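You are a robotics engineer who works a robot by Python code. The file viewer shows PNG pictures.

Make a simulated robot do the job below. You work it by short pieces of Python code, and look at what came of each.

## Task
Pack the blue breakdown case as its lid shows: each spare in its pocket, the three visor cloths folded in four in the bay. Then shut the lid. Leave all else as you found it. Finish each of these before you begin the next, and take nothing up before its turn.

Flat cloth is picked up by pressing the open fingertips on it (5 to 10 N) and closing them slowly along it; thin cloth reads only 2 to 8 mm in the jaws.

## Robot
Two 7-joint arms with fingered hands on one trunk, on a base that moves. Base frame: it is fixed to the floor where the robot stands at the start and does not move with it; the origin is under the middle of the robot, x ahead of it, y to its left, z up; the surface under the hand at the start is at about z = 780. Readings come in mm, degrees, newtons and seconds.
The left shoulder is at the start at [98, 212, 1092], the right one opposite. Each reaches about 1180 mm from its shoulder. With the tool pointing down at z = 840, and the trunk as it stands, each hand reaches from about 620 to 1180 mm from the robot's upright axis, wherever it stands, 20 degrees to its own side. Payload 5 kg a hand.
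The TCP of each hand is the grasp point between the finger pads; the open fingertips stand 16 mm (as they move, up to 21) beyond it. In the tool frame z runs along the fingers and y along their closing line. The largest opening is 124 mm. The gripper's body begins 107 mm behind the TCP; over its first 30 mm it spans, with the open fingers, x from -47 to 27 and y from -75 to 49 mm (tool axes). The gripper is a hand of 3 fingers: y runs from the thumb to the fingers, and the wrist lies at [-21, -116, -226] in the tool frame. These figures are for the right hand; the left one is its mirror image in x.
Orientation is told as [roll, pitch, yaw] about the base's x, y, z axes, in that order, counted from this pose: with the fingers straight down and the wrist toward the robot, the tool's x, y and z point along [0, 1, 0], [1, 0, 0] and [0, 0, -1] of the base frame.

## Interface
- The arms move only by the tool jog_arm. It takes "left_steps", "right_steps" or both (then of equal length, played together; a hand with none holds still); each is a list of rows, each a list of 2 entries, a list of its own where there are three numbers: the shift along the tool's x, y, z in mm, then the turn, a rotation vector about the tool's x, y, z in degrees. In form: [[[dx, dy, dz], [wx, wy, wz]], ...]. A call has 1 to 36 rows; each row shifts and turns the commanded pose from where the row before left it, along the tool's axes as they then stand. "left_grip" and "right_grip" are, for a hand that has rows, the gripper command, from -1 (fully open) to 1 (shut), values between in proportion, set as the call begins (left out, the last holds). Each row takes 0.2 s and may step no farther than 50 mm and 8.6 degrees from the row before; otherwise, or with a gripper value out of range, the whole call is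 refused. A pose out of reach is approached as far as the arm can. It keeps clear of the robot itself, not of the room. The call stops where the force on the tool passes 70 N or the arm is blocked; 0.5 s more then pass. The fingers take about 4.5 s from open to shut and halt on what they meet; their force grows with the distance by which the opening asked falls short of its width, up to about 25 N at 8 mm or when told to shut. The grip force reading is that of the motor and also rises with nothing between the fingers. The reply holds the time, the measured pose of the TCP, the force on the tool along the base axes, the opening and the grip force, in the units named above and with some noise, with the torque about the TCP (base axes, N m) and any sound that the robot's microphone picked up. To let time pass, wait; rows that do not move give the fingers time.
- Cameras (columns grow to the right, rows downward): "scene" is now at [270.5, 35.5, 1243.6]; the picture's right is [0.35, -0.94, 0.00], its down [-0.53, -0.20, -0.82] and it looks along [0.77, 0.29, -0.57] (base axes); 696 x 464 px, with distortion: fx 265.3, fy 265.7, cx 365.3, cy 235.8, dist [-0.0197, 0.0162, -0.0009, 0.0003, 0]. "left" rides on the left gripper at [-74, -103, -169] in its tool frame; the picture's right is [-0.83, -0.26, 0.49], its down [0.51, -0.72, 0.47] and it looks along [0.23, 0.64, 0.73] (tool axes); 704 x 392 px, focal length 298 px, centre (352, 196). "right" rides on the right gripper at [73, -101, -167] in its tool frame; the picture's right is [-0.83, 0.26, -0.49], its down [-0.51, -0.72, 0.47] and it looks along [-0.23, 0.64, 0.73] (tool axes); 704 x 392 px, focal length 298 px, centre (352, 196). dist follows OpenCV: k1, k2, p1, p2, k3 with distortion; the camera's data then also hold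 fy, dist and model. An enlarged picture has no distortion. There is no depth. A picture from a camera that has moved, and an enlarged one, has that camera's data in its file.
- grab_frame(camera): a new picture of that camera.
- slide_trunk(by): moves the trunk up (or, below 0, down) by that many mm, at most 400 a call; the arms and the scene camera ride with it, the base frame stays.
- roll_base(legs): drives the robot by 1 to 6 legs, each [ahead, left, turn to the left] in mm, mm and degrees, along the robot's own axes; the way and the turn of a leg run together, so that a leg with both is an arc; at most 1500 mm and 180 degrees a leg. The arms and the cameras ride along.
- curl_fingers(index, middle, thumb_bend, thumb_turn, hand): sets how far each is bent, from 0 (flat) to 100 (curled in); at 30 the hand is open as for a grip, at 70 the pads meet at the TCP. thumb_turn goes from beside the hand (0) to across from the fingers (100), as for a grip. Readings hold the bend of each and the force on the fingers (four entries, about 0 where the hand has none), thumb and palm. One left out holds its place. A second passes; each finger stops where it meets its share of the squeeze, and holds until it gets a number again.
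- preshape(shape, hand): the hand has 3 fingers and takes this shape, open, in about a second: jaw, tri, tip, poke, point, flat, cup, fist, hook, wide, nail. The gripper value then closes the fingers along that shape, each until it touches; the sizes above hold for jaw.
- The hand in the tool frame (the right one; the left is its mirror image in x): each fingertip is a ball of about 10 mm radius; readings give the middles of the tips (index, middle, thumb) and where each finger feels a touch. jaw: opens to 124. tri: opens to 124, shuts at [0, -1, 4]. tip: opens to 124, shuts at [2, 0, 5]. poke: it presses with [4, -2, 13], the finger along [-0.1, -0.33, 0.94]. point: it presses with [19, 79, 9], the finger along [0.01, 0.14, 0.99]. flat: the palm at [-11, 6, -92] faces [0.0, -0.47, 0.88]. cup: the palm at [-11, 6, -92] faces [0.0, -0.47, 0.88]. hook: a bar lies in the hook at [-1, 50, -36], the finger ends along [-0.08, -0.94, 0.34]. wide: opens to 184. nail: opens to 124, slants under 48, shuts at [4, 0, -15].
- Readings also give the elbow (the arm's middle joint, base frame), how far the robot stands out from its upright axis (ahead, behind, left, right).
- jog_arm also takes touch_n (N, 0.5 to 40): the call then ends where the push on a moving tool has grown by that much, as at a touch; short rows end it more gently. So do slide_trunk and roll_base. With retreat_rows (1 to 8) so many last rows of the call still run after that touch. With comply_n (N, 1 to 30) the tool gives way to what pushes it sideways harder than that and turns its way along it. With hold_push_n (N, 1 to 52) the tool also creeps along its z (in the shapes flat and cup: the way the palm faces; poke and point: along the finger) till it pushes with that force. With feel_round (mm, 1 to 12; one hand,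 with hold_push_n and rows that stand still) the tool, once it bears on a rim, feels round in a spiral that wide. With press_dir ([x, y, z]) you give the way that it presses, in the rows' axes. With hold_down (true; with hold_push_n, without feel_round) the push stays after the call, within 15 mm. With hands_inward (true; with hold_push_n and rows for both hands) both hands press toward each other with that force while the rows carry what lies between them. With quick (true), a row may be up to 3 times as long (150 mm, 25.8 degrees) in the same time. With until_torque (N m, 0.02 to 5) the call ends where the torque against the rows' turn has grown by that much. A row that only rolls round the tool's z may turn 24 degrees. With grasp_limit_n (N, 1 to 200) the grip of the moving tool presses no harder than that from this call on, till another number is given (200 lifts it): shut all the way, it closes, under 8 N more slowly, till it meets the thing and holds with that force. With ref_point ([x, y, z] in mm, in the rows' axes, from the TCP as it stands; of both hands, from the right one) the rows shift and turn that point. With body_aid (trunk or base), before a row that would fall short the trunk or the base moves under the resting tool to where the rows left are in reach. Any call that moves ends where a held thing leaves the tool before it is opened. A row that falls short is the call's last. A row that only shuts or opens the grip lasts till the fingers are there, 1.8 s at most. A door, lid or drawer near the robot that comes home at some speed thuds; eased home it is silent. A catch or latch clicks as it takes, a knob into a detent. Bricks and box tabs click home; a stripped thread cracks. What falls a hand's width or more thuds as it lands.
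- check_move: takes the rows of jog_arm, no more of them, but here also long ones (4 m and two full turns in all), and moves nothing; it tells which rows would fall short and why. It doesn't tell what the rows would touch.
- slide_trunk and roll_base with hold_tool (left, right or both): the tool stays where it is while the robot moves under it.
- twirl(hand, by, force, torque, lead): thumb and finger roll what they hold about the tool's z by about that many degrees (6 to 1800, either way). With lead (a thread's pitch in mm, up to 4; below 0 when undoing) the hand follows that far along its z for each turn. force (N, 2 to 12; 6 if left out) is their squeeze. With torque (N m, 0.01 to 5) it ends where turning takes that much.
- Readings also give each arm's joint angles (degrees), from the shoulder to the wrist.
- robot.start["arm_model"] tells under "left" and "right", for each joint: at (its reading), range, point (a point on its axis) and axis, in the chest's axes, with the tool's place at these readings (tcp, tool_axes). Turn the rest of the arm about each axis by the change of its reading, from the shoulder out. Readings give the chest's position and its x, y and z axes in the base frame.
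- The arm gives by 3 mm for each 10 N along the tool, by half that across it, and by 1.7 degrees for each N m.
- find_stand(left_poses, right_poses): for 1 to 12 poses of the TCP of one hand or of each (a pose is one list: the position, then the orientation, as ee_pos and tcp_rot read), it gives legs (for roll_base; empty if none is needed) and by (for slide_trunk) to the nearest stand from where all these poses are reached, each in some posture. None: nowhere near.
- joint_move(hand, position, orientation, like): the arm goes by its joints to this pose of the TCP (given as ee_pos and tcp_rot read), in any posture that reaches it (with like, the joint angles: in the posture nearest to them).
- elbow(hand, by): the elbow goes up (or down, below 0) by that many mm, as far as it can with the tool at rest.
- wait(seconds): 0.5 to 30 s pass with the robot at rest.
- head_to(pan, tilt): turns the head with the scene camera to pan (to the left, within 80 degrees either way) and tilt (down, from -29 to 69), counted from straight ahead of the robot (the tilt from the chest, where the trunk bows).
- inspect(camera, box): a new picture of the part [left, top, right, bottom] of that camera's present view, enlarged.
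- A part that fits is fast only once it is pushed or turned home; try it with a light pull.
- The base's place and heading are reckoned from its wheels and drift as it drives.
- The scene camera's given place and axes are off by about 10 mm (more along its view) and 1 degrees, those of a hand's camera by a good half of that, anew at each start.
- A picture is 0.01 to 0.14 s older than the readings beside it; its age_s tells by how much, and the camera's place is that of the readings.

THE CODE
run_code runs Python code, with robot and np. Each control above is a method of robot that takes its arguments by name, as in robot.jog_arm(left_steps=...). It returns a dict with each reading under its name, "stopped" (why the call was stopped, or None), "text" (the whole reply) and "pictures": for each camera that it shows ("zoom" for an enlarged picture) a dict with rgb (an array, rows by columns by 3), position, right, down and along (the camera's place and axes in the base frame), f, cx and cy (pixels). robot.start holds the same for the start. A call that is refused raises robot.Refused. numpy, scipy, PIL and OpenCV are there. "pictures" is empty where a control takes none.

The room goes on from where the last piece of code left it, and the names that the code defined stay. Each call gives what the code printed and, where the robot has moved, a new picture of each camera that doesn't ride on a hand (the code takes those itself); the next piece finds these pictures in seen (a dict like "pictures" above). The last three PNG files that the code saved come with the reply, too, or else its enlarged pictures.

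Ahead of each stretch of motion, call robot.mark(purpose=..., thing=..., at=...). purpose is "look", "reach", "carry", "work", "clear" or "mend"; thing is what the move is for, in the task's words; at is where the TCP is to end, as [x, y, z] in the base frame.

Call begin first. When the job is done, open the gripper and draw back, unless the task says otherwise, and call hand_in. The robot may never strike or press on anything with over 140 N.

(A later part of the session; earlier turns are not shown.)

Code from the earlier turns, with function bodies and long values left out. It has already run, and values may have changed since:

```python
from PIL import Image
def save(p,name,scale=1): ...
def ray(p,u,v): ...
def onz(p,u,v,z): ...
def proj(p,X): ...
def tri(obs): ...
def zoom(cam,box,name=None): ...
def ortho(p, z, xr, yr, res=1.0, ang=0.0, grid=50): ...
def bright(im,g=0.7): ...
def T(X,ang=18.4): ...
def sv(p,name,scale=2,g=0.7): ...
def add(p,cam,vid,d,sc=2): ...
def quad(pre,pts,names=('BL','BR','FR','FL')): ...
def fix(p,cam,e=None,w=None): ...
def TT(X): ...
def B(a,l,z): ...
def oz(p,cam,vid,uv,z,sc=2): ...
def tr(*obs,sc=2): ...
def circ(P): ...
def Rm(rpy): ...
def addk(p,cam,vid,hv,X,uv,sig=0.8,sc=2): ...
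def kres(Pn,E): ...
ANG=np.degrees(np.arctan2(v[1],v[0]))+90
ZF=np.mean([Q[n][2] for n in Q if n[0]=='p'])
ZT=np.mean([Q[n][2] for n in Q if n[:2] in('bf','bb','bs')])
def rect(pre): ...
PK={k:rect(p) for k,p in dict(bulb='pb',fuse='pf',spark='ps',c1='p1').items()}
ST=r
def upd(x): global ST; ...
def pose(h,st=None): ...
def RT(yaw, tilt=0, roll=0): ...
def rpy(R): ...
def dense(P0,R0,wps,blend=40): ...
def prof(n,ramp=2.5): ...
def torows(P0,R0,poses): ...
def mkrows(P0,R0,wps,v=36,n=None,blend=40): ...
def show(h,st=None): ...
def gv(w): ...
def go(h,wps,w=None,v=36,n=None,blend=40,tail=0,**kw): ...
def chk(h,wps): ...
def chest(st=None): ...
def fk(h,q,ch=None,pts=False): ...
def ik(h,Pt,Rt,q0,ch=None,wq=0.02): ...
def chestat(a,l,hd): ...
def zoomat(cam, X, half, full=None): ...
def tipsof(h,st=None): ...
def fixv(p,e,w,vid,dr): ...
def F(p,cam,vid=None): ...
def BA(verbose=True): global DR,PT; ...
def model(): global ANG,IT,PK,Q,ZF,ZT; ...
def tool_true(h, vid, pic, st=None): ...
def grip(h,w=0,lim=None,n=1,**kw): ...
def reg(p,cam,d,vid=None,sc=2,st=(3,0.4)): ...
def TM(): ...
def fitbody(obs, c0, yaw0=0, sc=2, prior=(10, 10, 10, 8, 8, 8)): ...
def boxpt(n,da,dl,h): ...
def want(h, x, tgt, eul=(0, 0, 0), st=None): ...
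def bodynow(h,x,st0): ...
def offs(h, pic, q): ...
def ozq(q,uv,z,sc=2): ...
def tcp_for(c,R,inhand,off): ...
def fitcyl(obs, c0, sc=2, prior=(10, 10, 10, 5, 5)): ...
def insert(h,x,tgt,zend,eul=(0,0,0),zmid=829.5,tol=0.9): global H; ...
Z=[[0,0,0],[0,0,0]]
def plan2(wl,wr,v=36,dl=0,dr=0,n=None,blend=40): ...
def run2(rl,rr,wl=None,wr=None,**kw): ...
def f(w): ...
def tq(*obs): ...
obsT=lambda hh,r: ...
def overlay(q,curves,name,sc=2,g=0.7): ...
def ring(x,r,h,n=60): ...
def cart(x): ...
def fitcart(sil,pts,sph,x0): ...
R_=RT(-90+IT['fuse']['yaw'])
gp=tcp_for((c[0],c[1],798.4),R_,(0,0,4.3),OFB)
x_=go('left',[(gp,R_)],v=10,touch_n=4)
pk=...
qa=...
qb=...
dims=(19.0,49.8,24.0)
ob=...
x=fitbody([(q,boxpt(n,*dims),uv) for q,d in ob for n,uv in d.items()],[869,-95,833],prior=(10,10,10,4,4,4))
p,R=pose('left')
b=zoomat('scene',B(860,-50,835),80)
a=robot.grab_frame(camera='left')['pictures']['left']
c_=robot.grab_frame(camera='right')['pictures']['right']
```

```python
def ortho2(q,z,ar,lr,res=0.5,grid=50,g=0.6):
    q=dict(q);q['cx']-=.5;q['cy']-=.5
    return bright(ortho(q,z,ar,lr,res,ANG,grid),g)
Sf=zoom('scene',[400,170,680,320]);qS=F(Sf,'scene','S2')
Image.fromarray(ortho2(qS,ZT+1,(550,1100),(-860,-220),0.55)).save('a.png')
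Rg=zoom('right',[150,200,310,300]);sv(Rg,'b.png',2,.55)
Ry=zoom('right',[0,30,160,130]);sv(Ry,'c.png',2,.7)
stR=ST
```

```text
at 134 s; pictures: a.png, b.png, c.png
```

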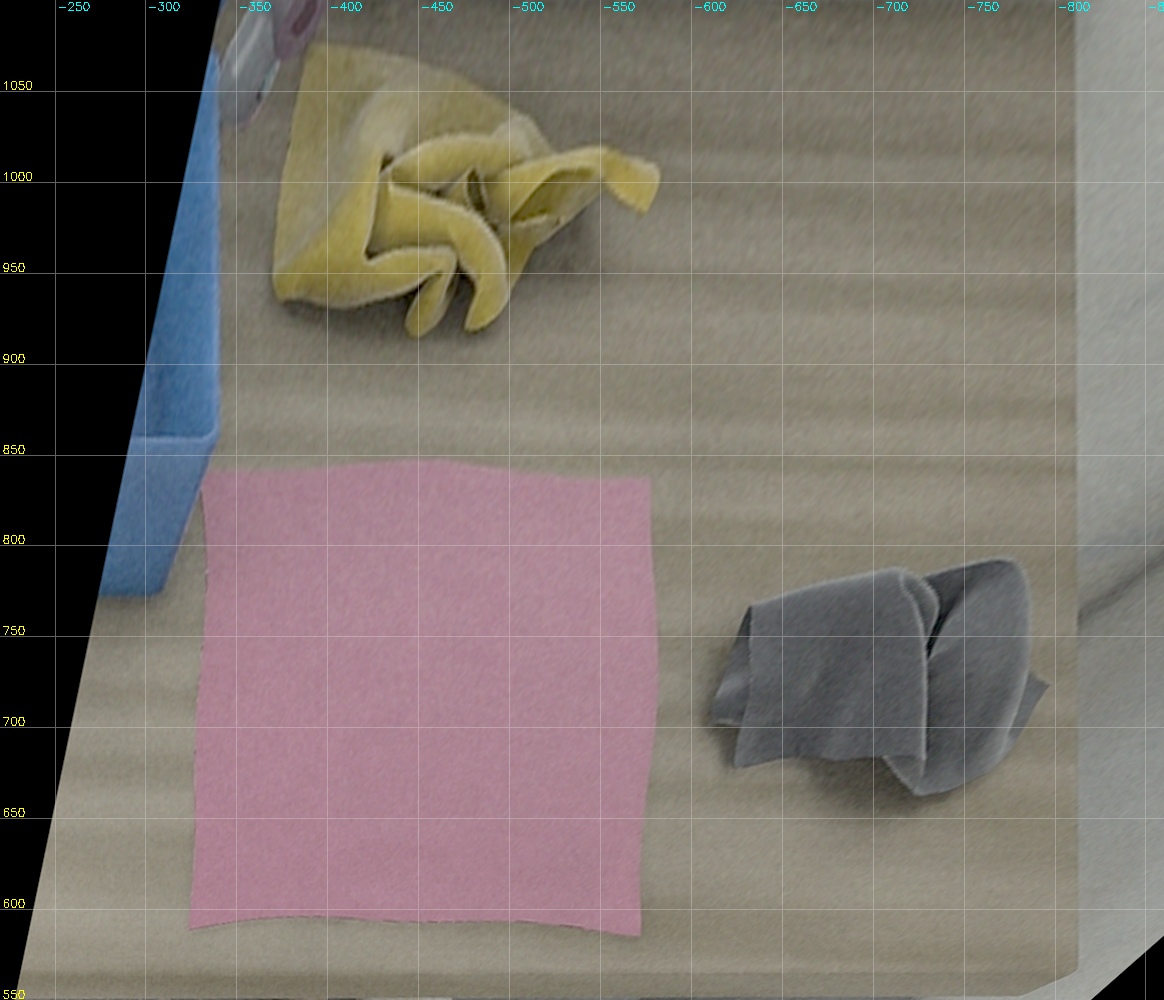

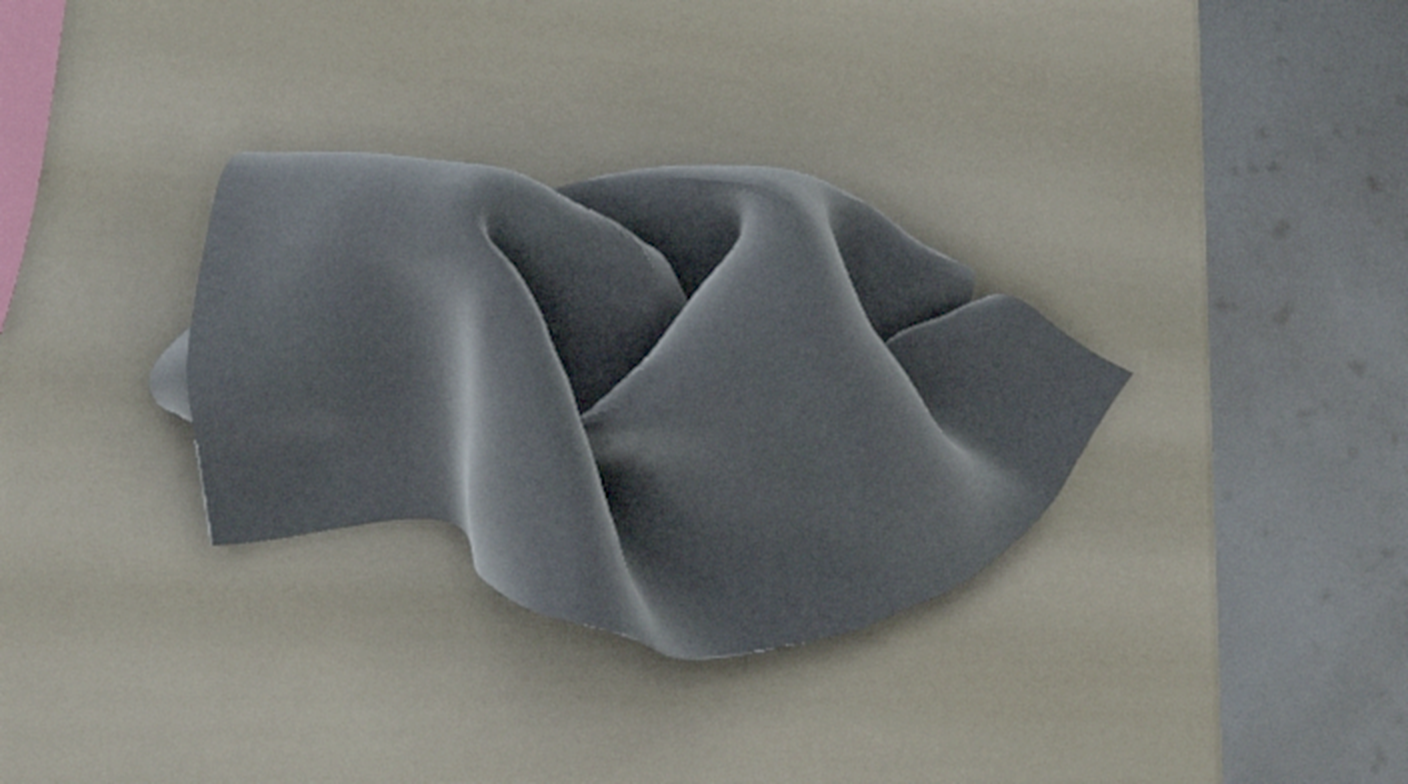

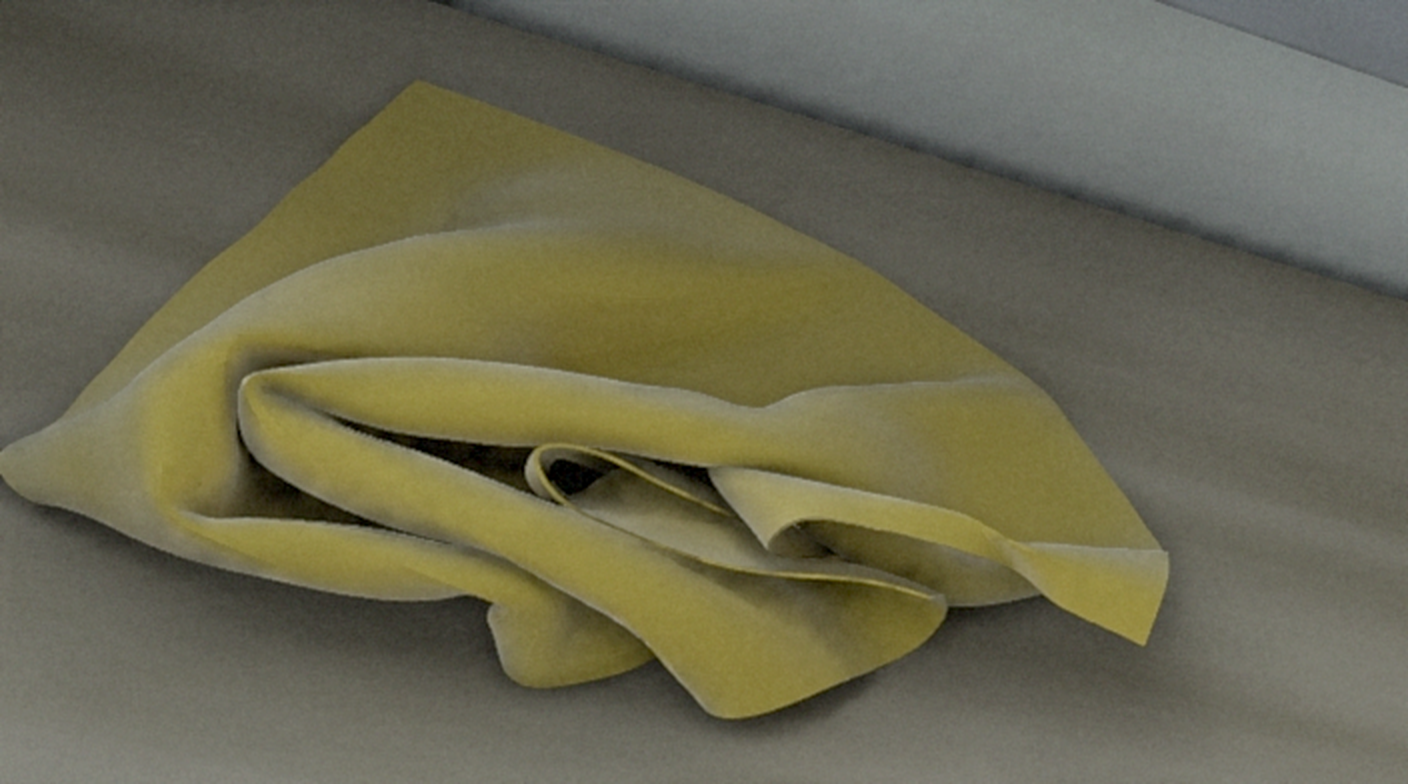

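```python
OFL=np.array([-1.5,-0.5,-5.7]);OFR=np.array([1,2.3,0.7])
def TL(a,l,z): return B(*(np.array([a,l,z],float)-OFL))
def TR(a,l,z): return B(*(np.array([a,l,z],float)-OFR))
ZC=ZT+1+15  # TCP height with the fingertips on one layer
wl=[(TL(722,-356,900),RT(0)),(TL(718.5,-356,ZC+6),RT(0))]
wr=[(TR(700,-570,920),RT(0)),(TR(713,-554,ZC+6),RT(0))]
rl,rr=plan2(wl,wr,n=20)
print(robot.check_move(left_steps=rl,right_steps=rr)['text'])
for h,X in (('left',TL(675,-356,ZC)),('right',TR(675,-554,ZC)),('left',TL(800,-356,ZC+140)),('right',TR(800,-554,ZC+140))):
    for tl_ in (0,20): print(h,tl_,*ik(h,X,RT(0,tl_),ST[h+'_joint angles']))
```

```text
every row is in reach
left fingertips at the last pose, as now bent (base frame): [[816.0, -178.0, 801.0], [775.0, -175.0, 863.0], [745.0, -194.0, 802.0]]
right fingertips at the last pose, as now bent (base frame): [[844.0, -368.0, 795.0], [849.0, -392.0, 795.0], [788.0, -391.0, 796.0]]
left 0 [ 109.5   10.9  -80.6  103.1   37.9 -100.6   88.2] 0.015485690047565183
left 20 [ 101.7   10.2  -81.7  109.9    9.9 -105.4   86.5] 0.017072013518433894
right 0 [ 126.1   74.9  -99.3  114.6 -119.2   52.7 -135.1] 0.006551542399131364
right 20 [ 119.7   81.4 -100.2  122.3 -152.9   38.9 -111.7] 0.02157128638516703
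left 0 [126.1   9.6 -81.1  85.3  52.9 -91.7  77.5] 0.012856730078587503
left 20 [117.2  10.4 -77.4  96.5  25.1 -96.1  79.9] 0.015084953772180588
right 0 [ 132.8   61.8  -91.1   95.7 -105.2   62.5 -147.4] 0.0032502309451103413
right 20 [ 128.7   69.7  -91.6  107.4 -127.8   45.4 -131.4] 0.008948979155771076
at 134 s; pictures: scene
```

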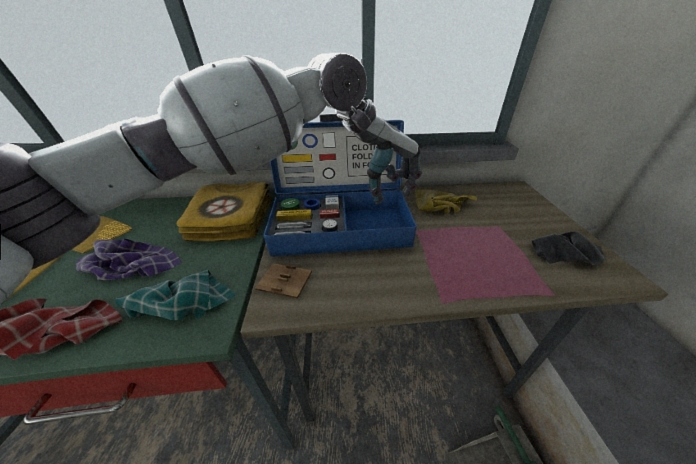

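```python
robot.mark(purpose='reach',thing='pink visor cloth',at=TL(718.5,-356,ZC).tolist())
upd(robot.preshape(shape='jaw',hand='left'))
rl,rr=plan2(wl,wr,n=20)
run2(rl,rr,wl=55,wr=55)
print(ST['left_fingertips'],ST['right_fingertips'])
a=robot.grab_frame(camera='left')['pictures']['left'];sv(a,'a.png')
c_=robot.grab_frame(camera='right')['pictures']['right'];sv(c_,'c.png')
```

```text
left t 139.4 T [ 720.4 -356.2  807.1] rpy [ 0.   0.1 -0.1] w 55.2 gf 0.1 F [0.2, 0.1, -0.1] stop None chest z 1103.9
right t 139.4 T [ 712.  -556.6  800. ] rpy [-0.1 -0.1  0.1] w 54.0 gf 0.0 F [-0.2, -0.3, -0.3] stop None chest z 1103.9
[[-8.5, 37.4, 4.9], [14.9, 36.8, 5.2], [0.3, -39.5, 3.3]] [[8.7, 36.7, 5.8], [-15.7, 36.8, 4.5], [-0.1, -38.0, 3.7]]
at 139 s; pictures: scene, a.png, c.png
```

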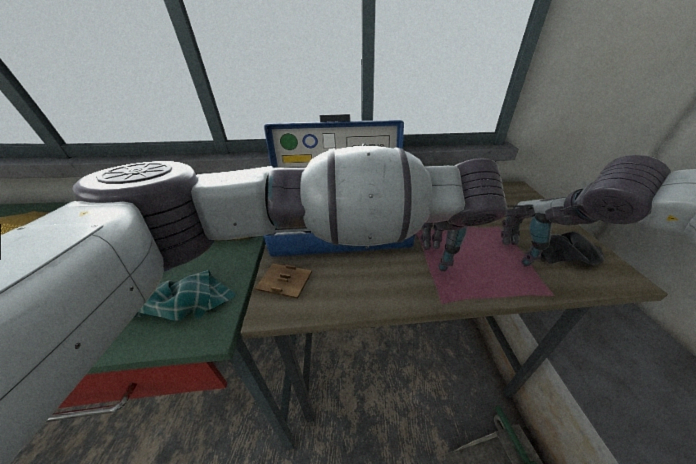

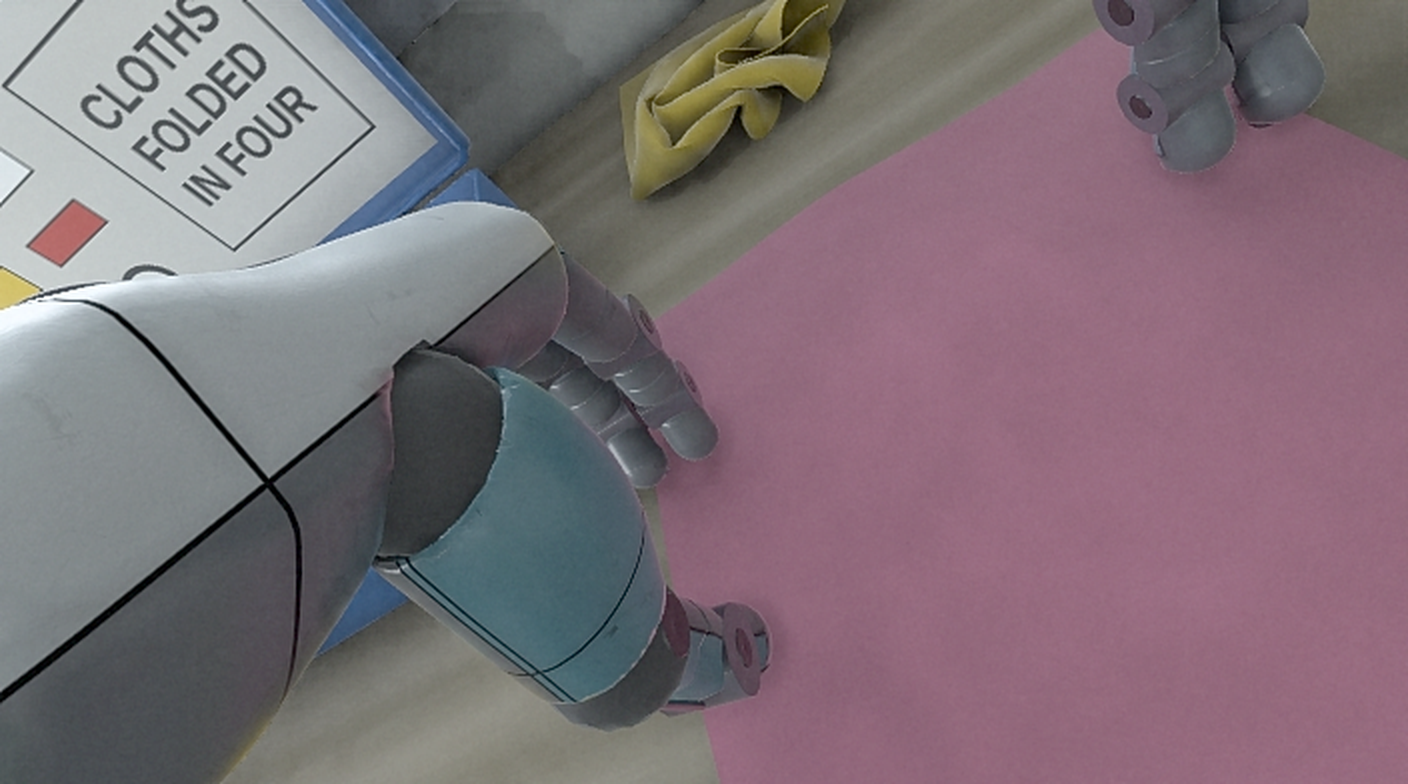

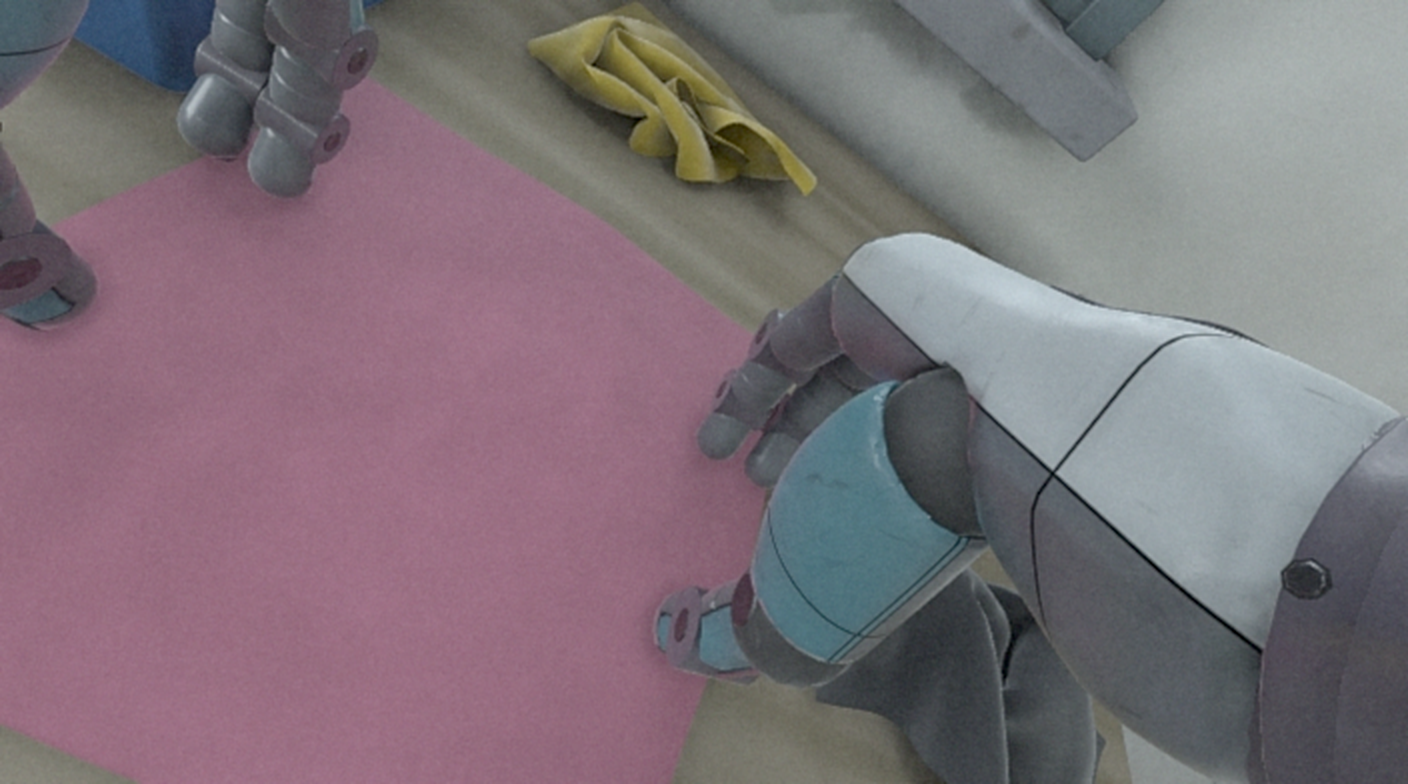

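```python
robot.mark(purpose='work',thing='pink visor cloth (pinch)',at=TL(718.5,-356,ZC).tolist())
x=upd(robot.jog_arm(left_steps=[Z]*7,right_steps=[Z]*7,hold_push_n=7,grasp_limit_n=200));show('left');show('right')
print(ST['left_finger forces'],ST['right_finger forces'],ST.get('left_touch'),ST.get('right_touch'))
if 4<ST['left_ft_force'][2]<11 and 4<ST['right_ft_force'][2]<11:
    x=upd(robot.jog_arm(left_steps=[Z]*14,right_steps=[Z]*14,hold_push_n=7,left_grip=1,right_grip=1));show('left');show('right')
    print(ST['left_finger forces'],ST['right_finger forces'],ST['left_fingertips'],ST['right_fingertips'])
a=robot.grab_frame(camera='left')['pictures']['left'];sv(a,'a.png')
c_=robot.grab_frame(camera='right')['pictures']['right'];sv(c_,'c.png')
b=zoom('scene',[400,200,590,320]);sv(b,'b.png')
```

```text
left t 141.3 T [ 720.3 -355.5  799.7] rpy [-0.1 -0.4 -0.1] w 55.7 gf 0.0 F [0.4, 0.5, 6.7] stop None chest z 1104.2
right t 141.3 T [ 711.5 -555.6  792.4] rpy [-0.1  0.1  0. ] w 54.7 gf 0.0 F [0.6, -0.6, 6.6] stop None chest z 1104.2
[2.4, 0.1, 0.1, 0.0, 0.1, 0.0] [0.0, 0.0, 0.0, 0.0, 1.9, 0.0] [[-14.7, 38.9, 16.0], None, None] [None, None, [4.7, -43.5, 16.1]]
left t 146.8 T [ 718.9 -356.7  799.5] rpy [-0.3  0.1 -0.2] w 0.0 gf 24.6 F [1.3, -2.1, 5.2] stop None chest z 1104.2
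right t 146.8 T [ 711.3 -555.9  793.4] rpy [ 0.  -0.1  0. ] w 0.0 gf 25.1 F [-2.7, -0.9, 8.3] stop None chest z 1104.2
[0.0, 0.1, 0.0, 0.0, 1.8, 0.0] [0.0, 0.0, 0.0, 0.0, 6.4, 0.0] [[-10.9, 4.1, 4.2], [14.9, 0.8, 4.4], [0.2, -10.3, 3.0]] [[8.2, 2.8, 4.8], [-15.4, 0.4, 3.7], [-0.5, -12.2, 4.0]]
at 149 s; pictures: scene, a.png, c.png, b.png
```

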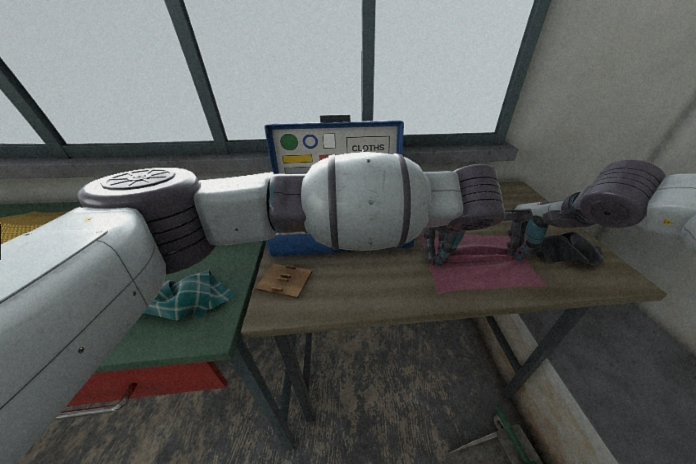

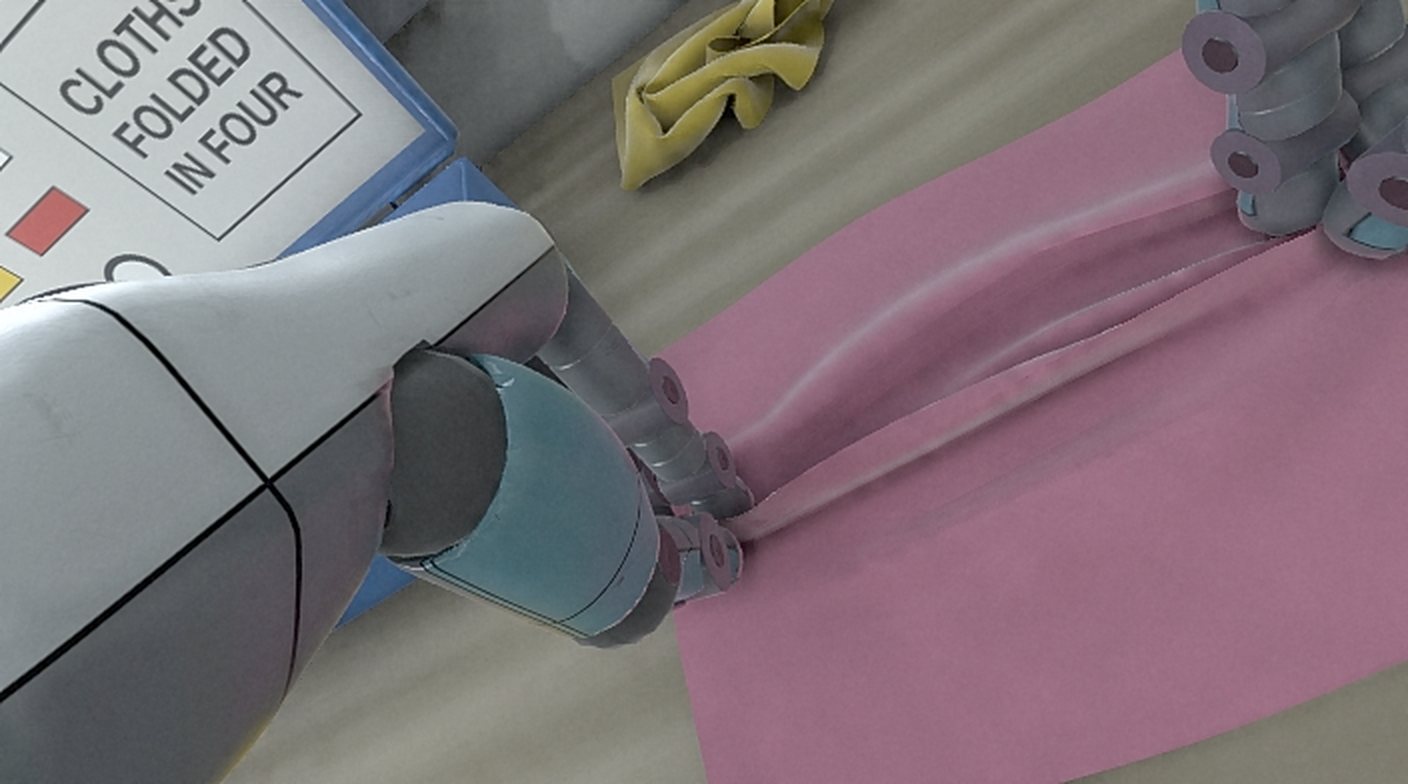

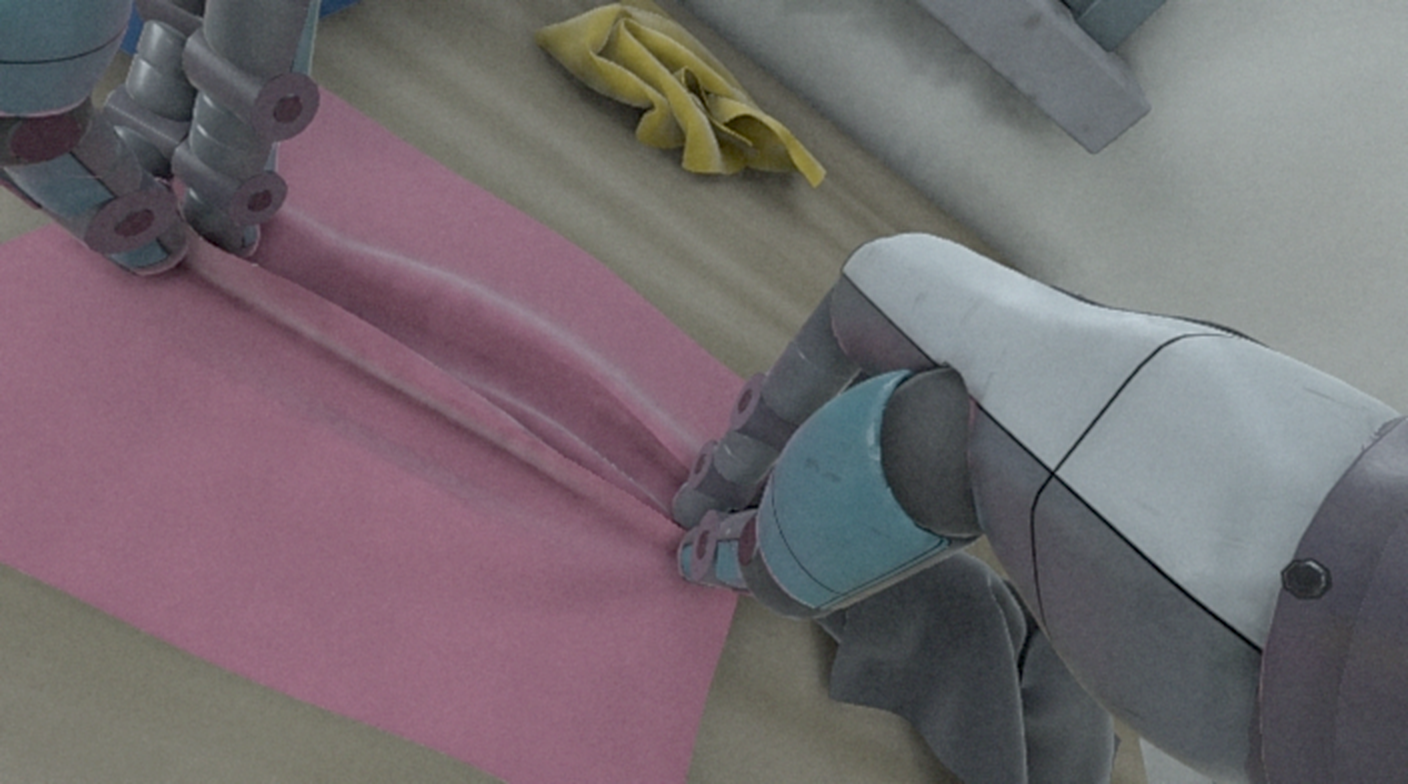

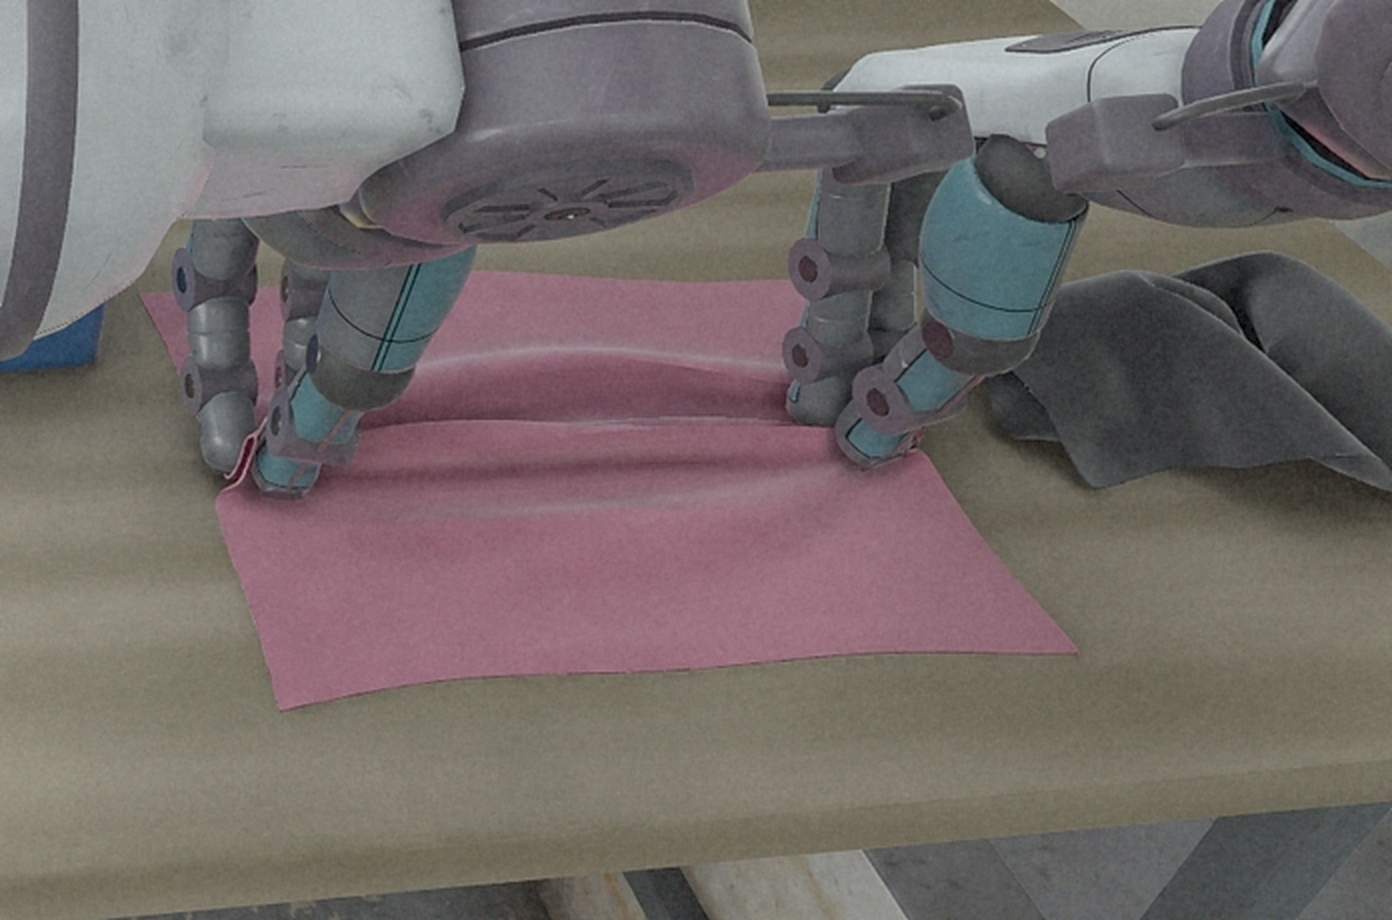

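```python
qb=F(b,'scene','S2')
for uv in [(140,294),(278,711),(1079,654),(790,281),(520,272),(600,673)]: print(ozq(qb,uv,ZT+1))
robot.mark(purpose='work',thing='pink visor cloth (first fold)',at=TL(770,-355,ZC+140).tolist())
wl=[(TL(717,-355.5,ZC+50),RT(0)),(TL(770,-354,ZC+140),RT(0))]
wr=[(TR(713,-554,ZC+50),RT(0)),(TR(770,-555,ZC+140),RT(0))]
rl,rr=plan2(wl,wr,n=12);run2(rl,rr)
a=robot.grab_frame(camera='left')['pictures']['left'];sv(a,'a.png')
c_=robot.grab_frame(camera='right')['pictures']['right'];sv(c_,'c.png')
b=zoom('scene',[400,160,590,300]);sv(b,'b.png')
```

```text
[ 810.7 -335.   779.9]
[ 614.  -324.2  779.9]
[ 611.  -572.6  779.9]
[ 794.  -581.3  779.9]
[ 809.5 -482.1  779.9]
[ 618.4 -424.8  779.9]
left t 151.7 T [ 772.  -354.2  937.3] rpy [ 0.2 -0.3  0.4] w 0.0 gf 25.5 F [1.0, -4.4, -0.3] stop None chest z 1103.9
right t 151.7 T [ 769.5 -556.6  929. ] rpy [0. 0. 0.] w 0.0 gf 24.8 F [-0.9, 4.2, -0.5] stop None chest z 1103.9
at 154 s; pictures: scene, a.png, c.png, b.png
```

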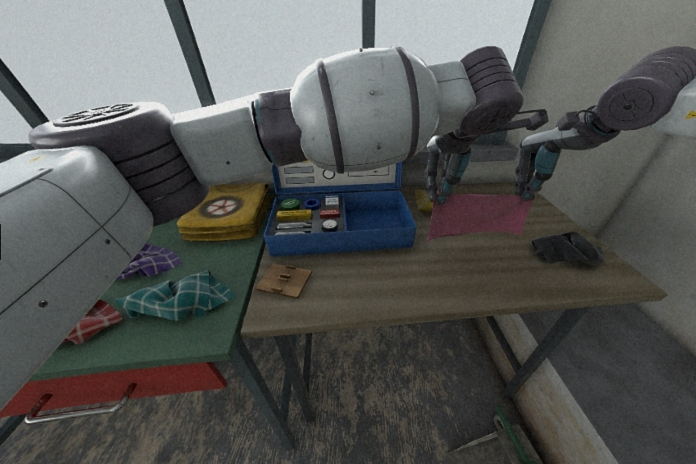

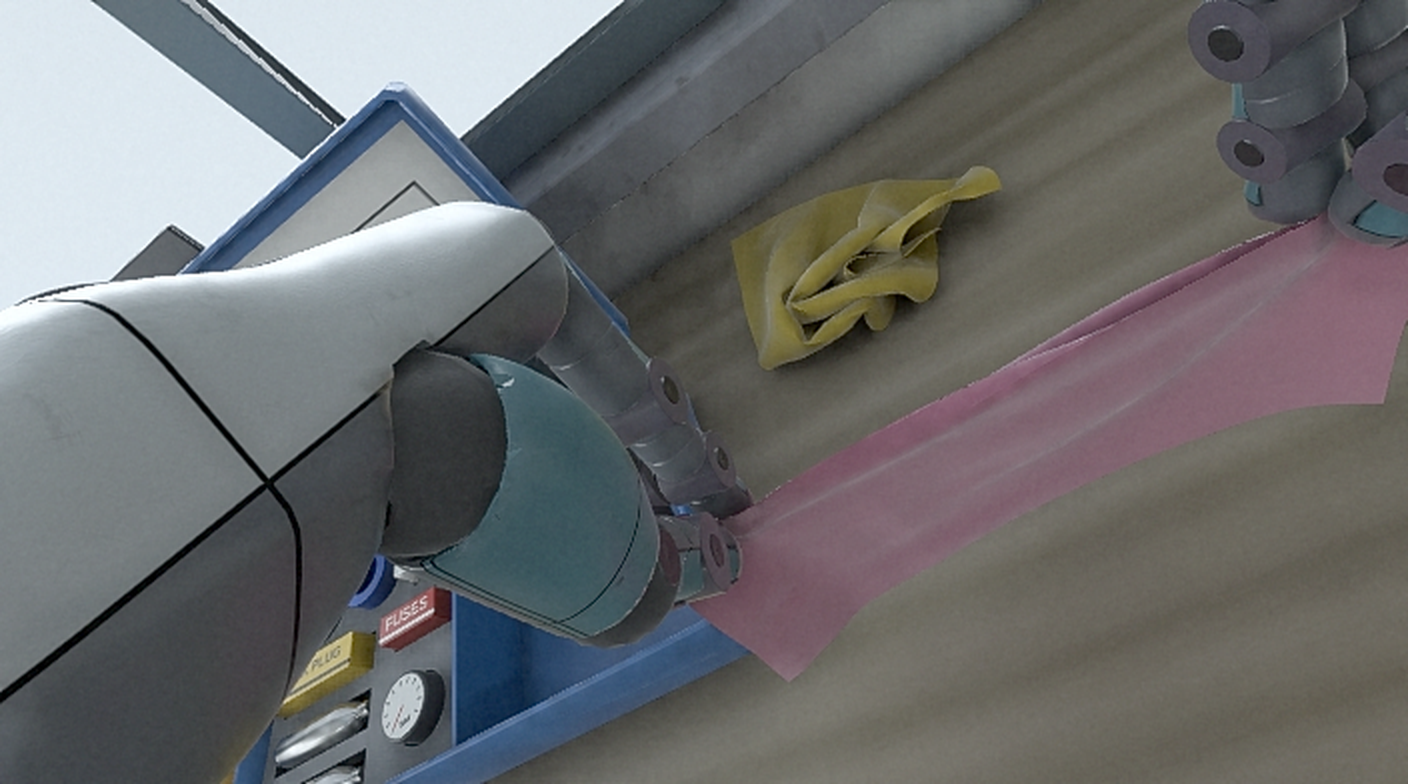

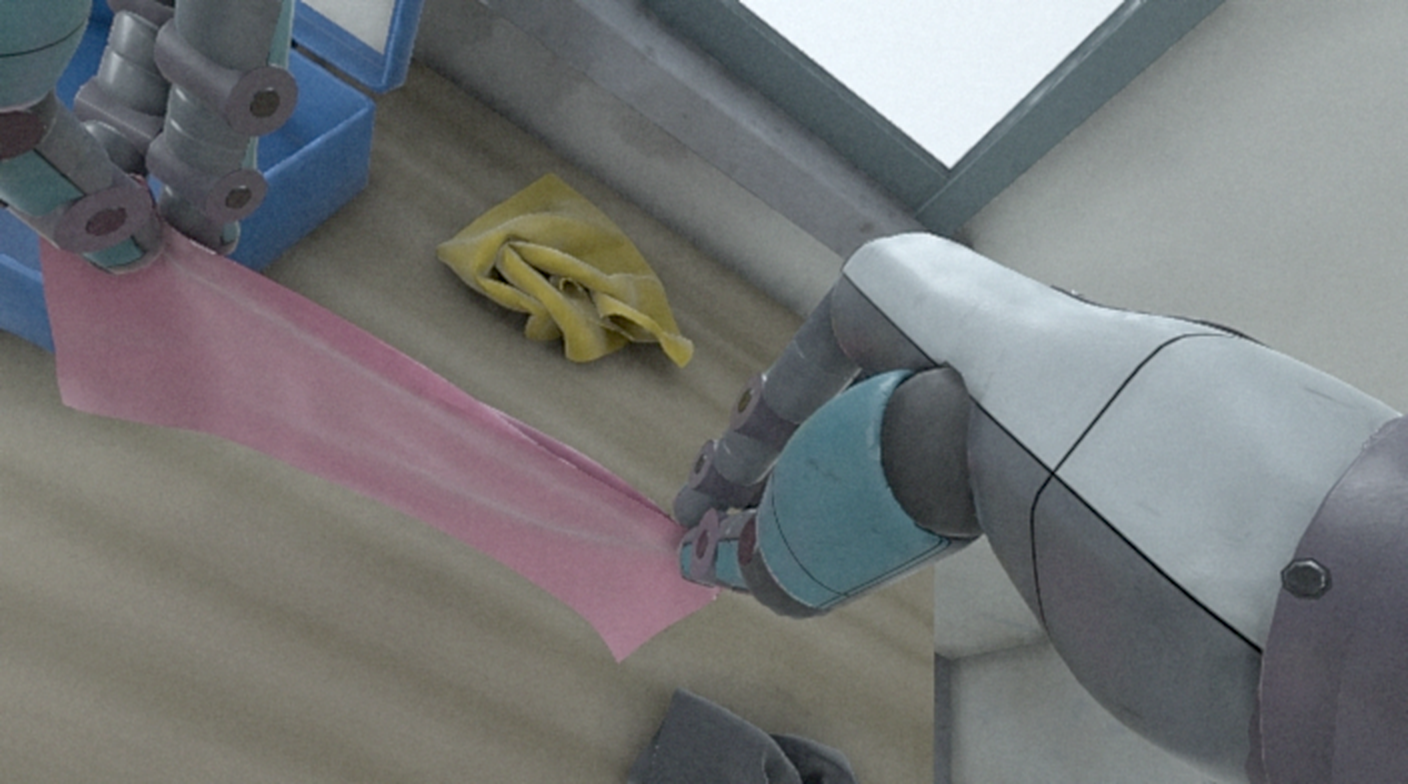

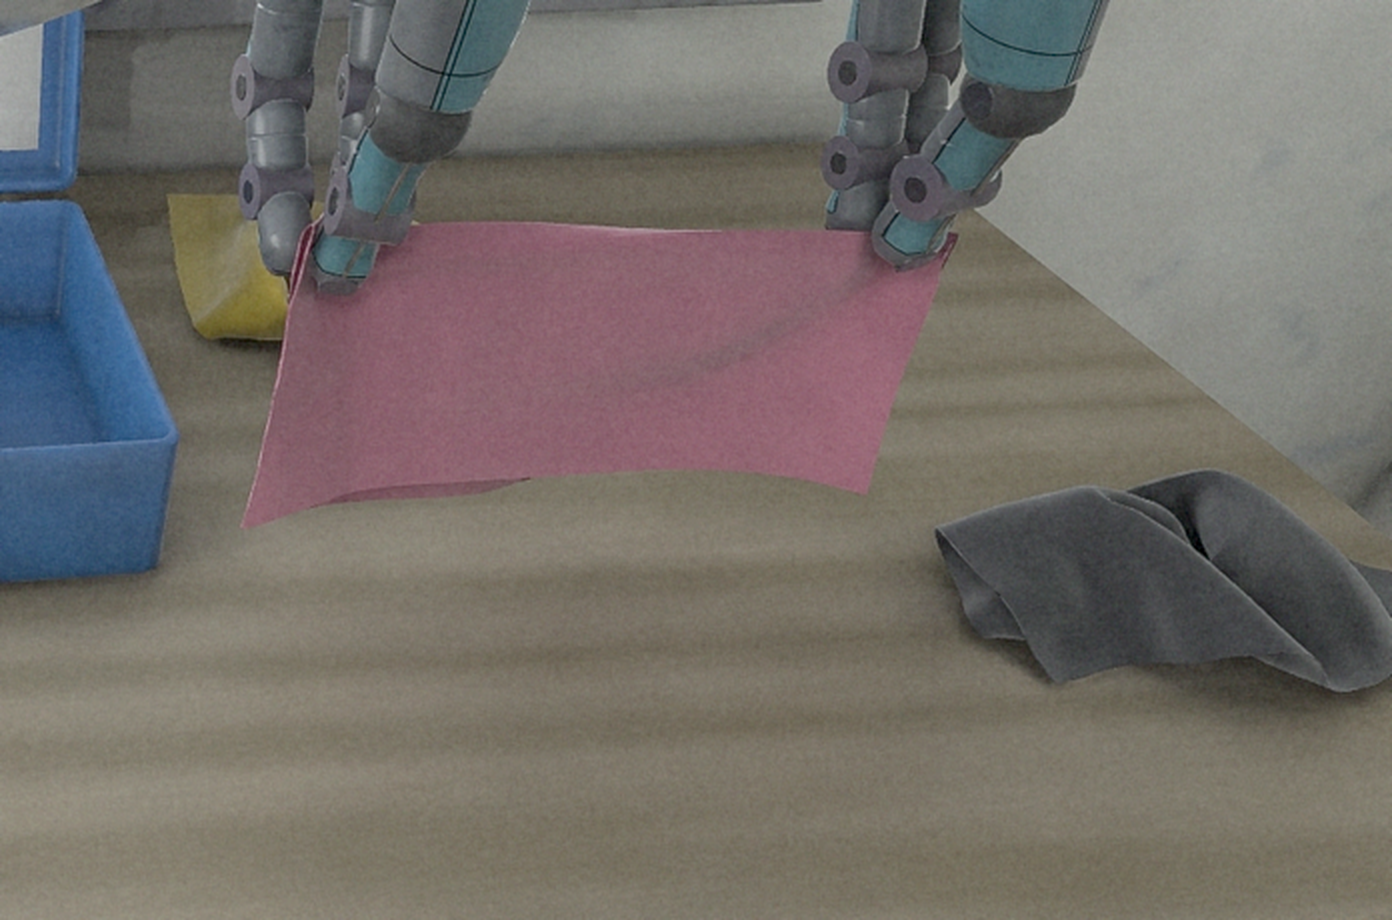

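```python
robot.mark(purpose='work',thing='pink visor cloth (first fold)',at=TL(672,-355,ZC+4).tolist())
def both(pts,ll,lr,ya=0): return [(TL(a_,ll,z),RT(ya,t_)) for a_,z,t_ in pts],[(TR(a_,lr,z),RT(ya,t_)) for a_,z,t_ in pts]
wl,wr=both([(795,ZT+130,0),(672,ZC+3,15)],-356,-554)
rl,rr=plan2(wl,wr,n=20,blend=15);run2(rl,rr)
a=robot.grab_frame(camera='left')['pictures']['left'];sv(a,'a.png')
c_=robot.grab_frame(camera='right')['pictures']['right'];sv(c_,'c.png')
b=zoom('scene',[400,200,590,320]);sv(b,'b.png')
```

```text
left t 158.2 T [ 673.6 -354.5  804.4] rpy [  0.1 -14.8  -0.3] w 0.0 gf 25.3 F [1.7, -4.6, 0.6] stop None chest z 1103.3
right t 158.2 T [ 671.7 -556.9  797.9] rpy [  0.1 -14.9  -0.2] w 0.0 gf 25.0 F [-1.0, 3.8, 0.3] stop None chest z 1103.3
at 160 s; pictures: scene, a.png, c.png, b.png
```

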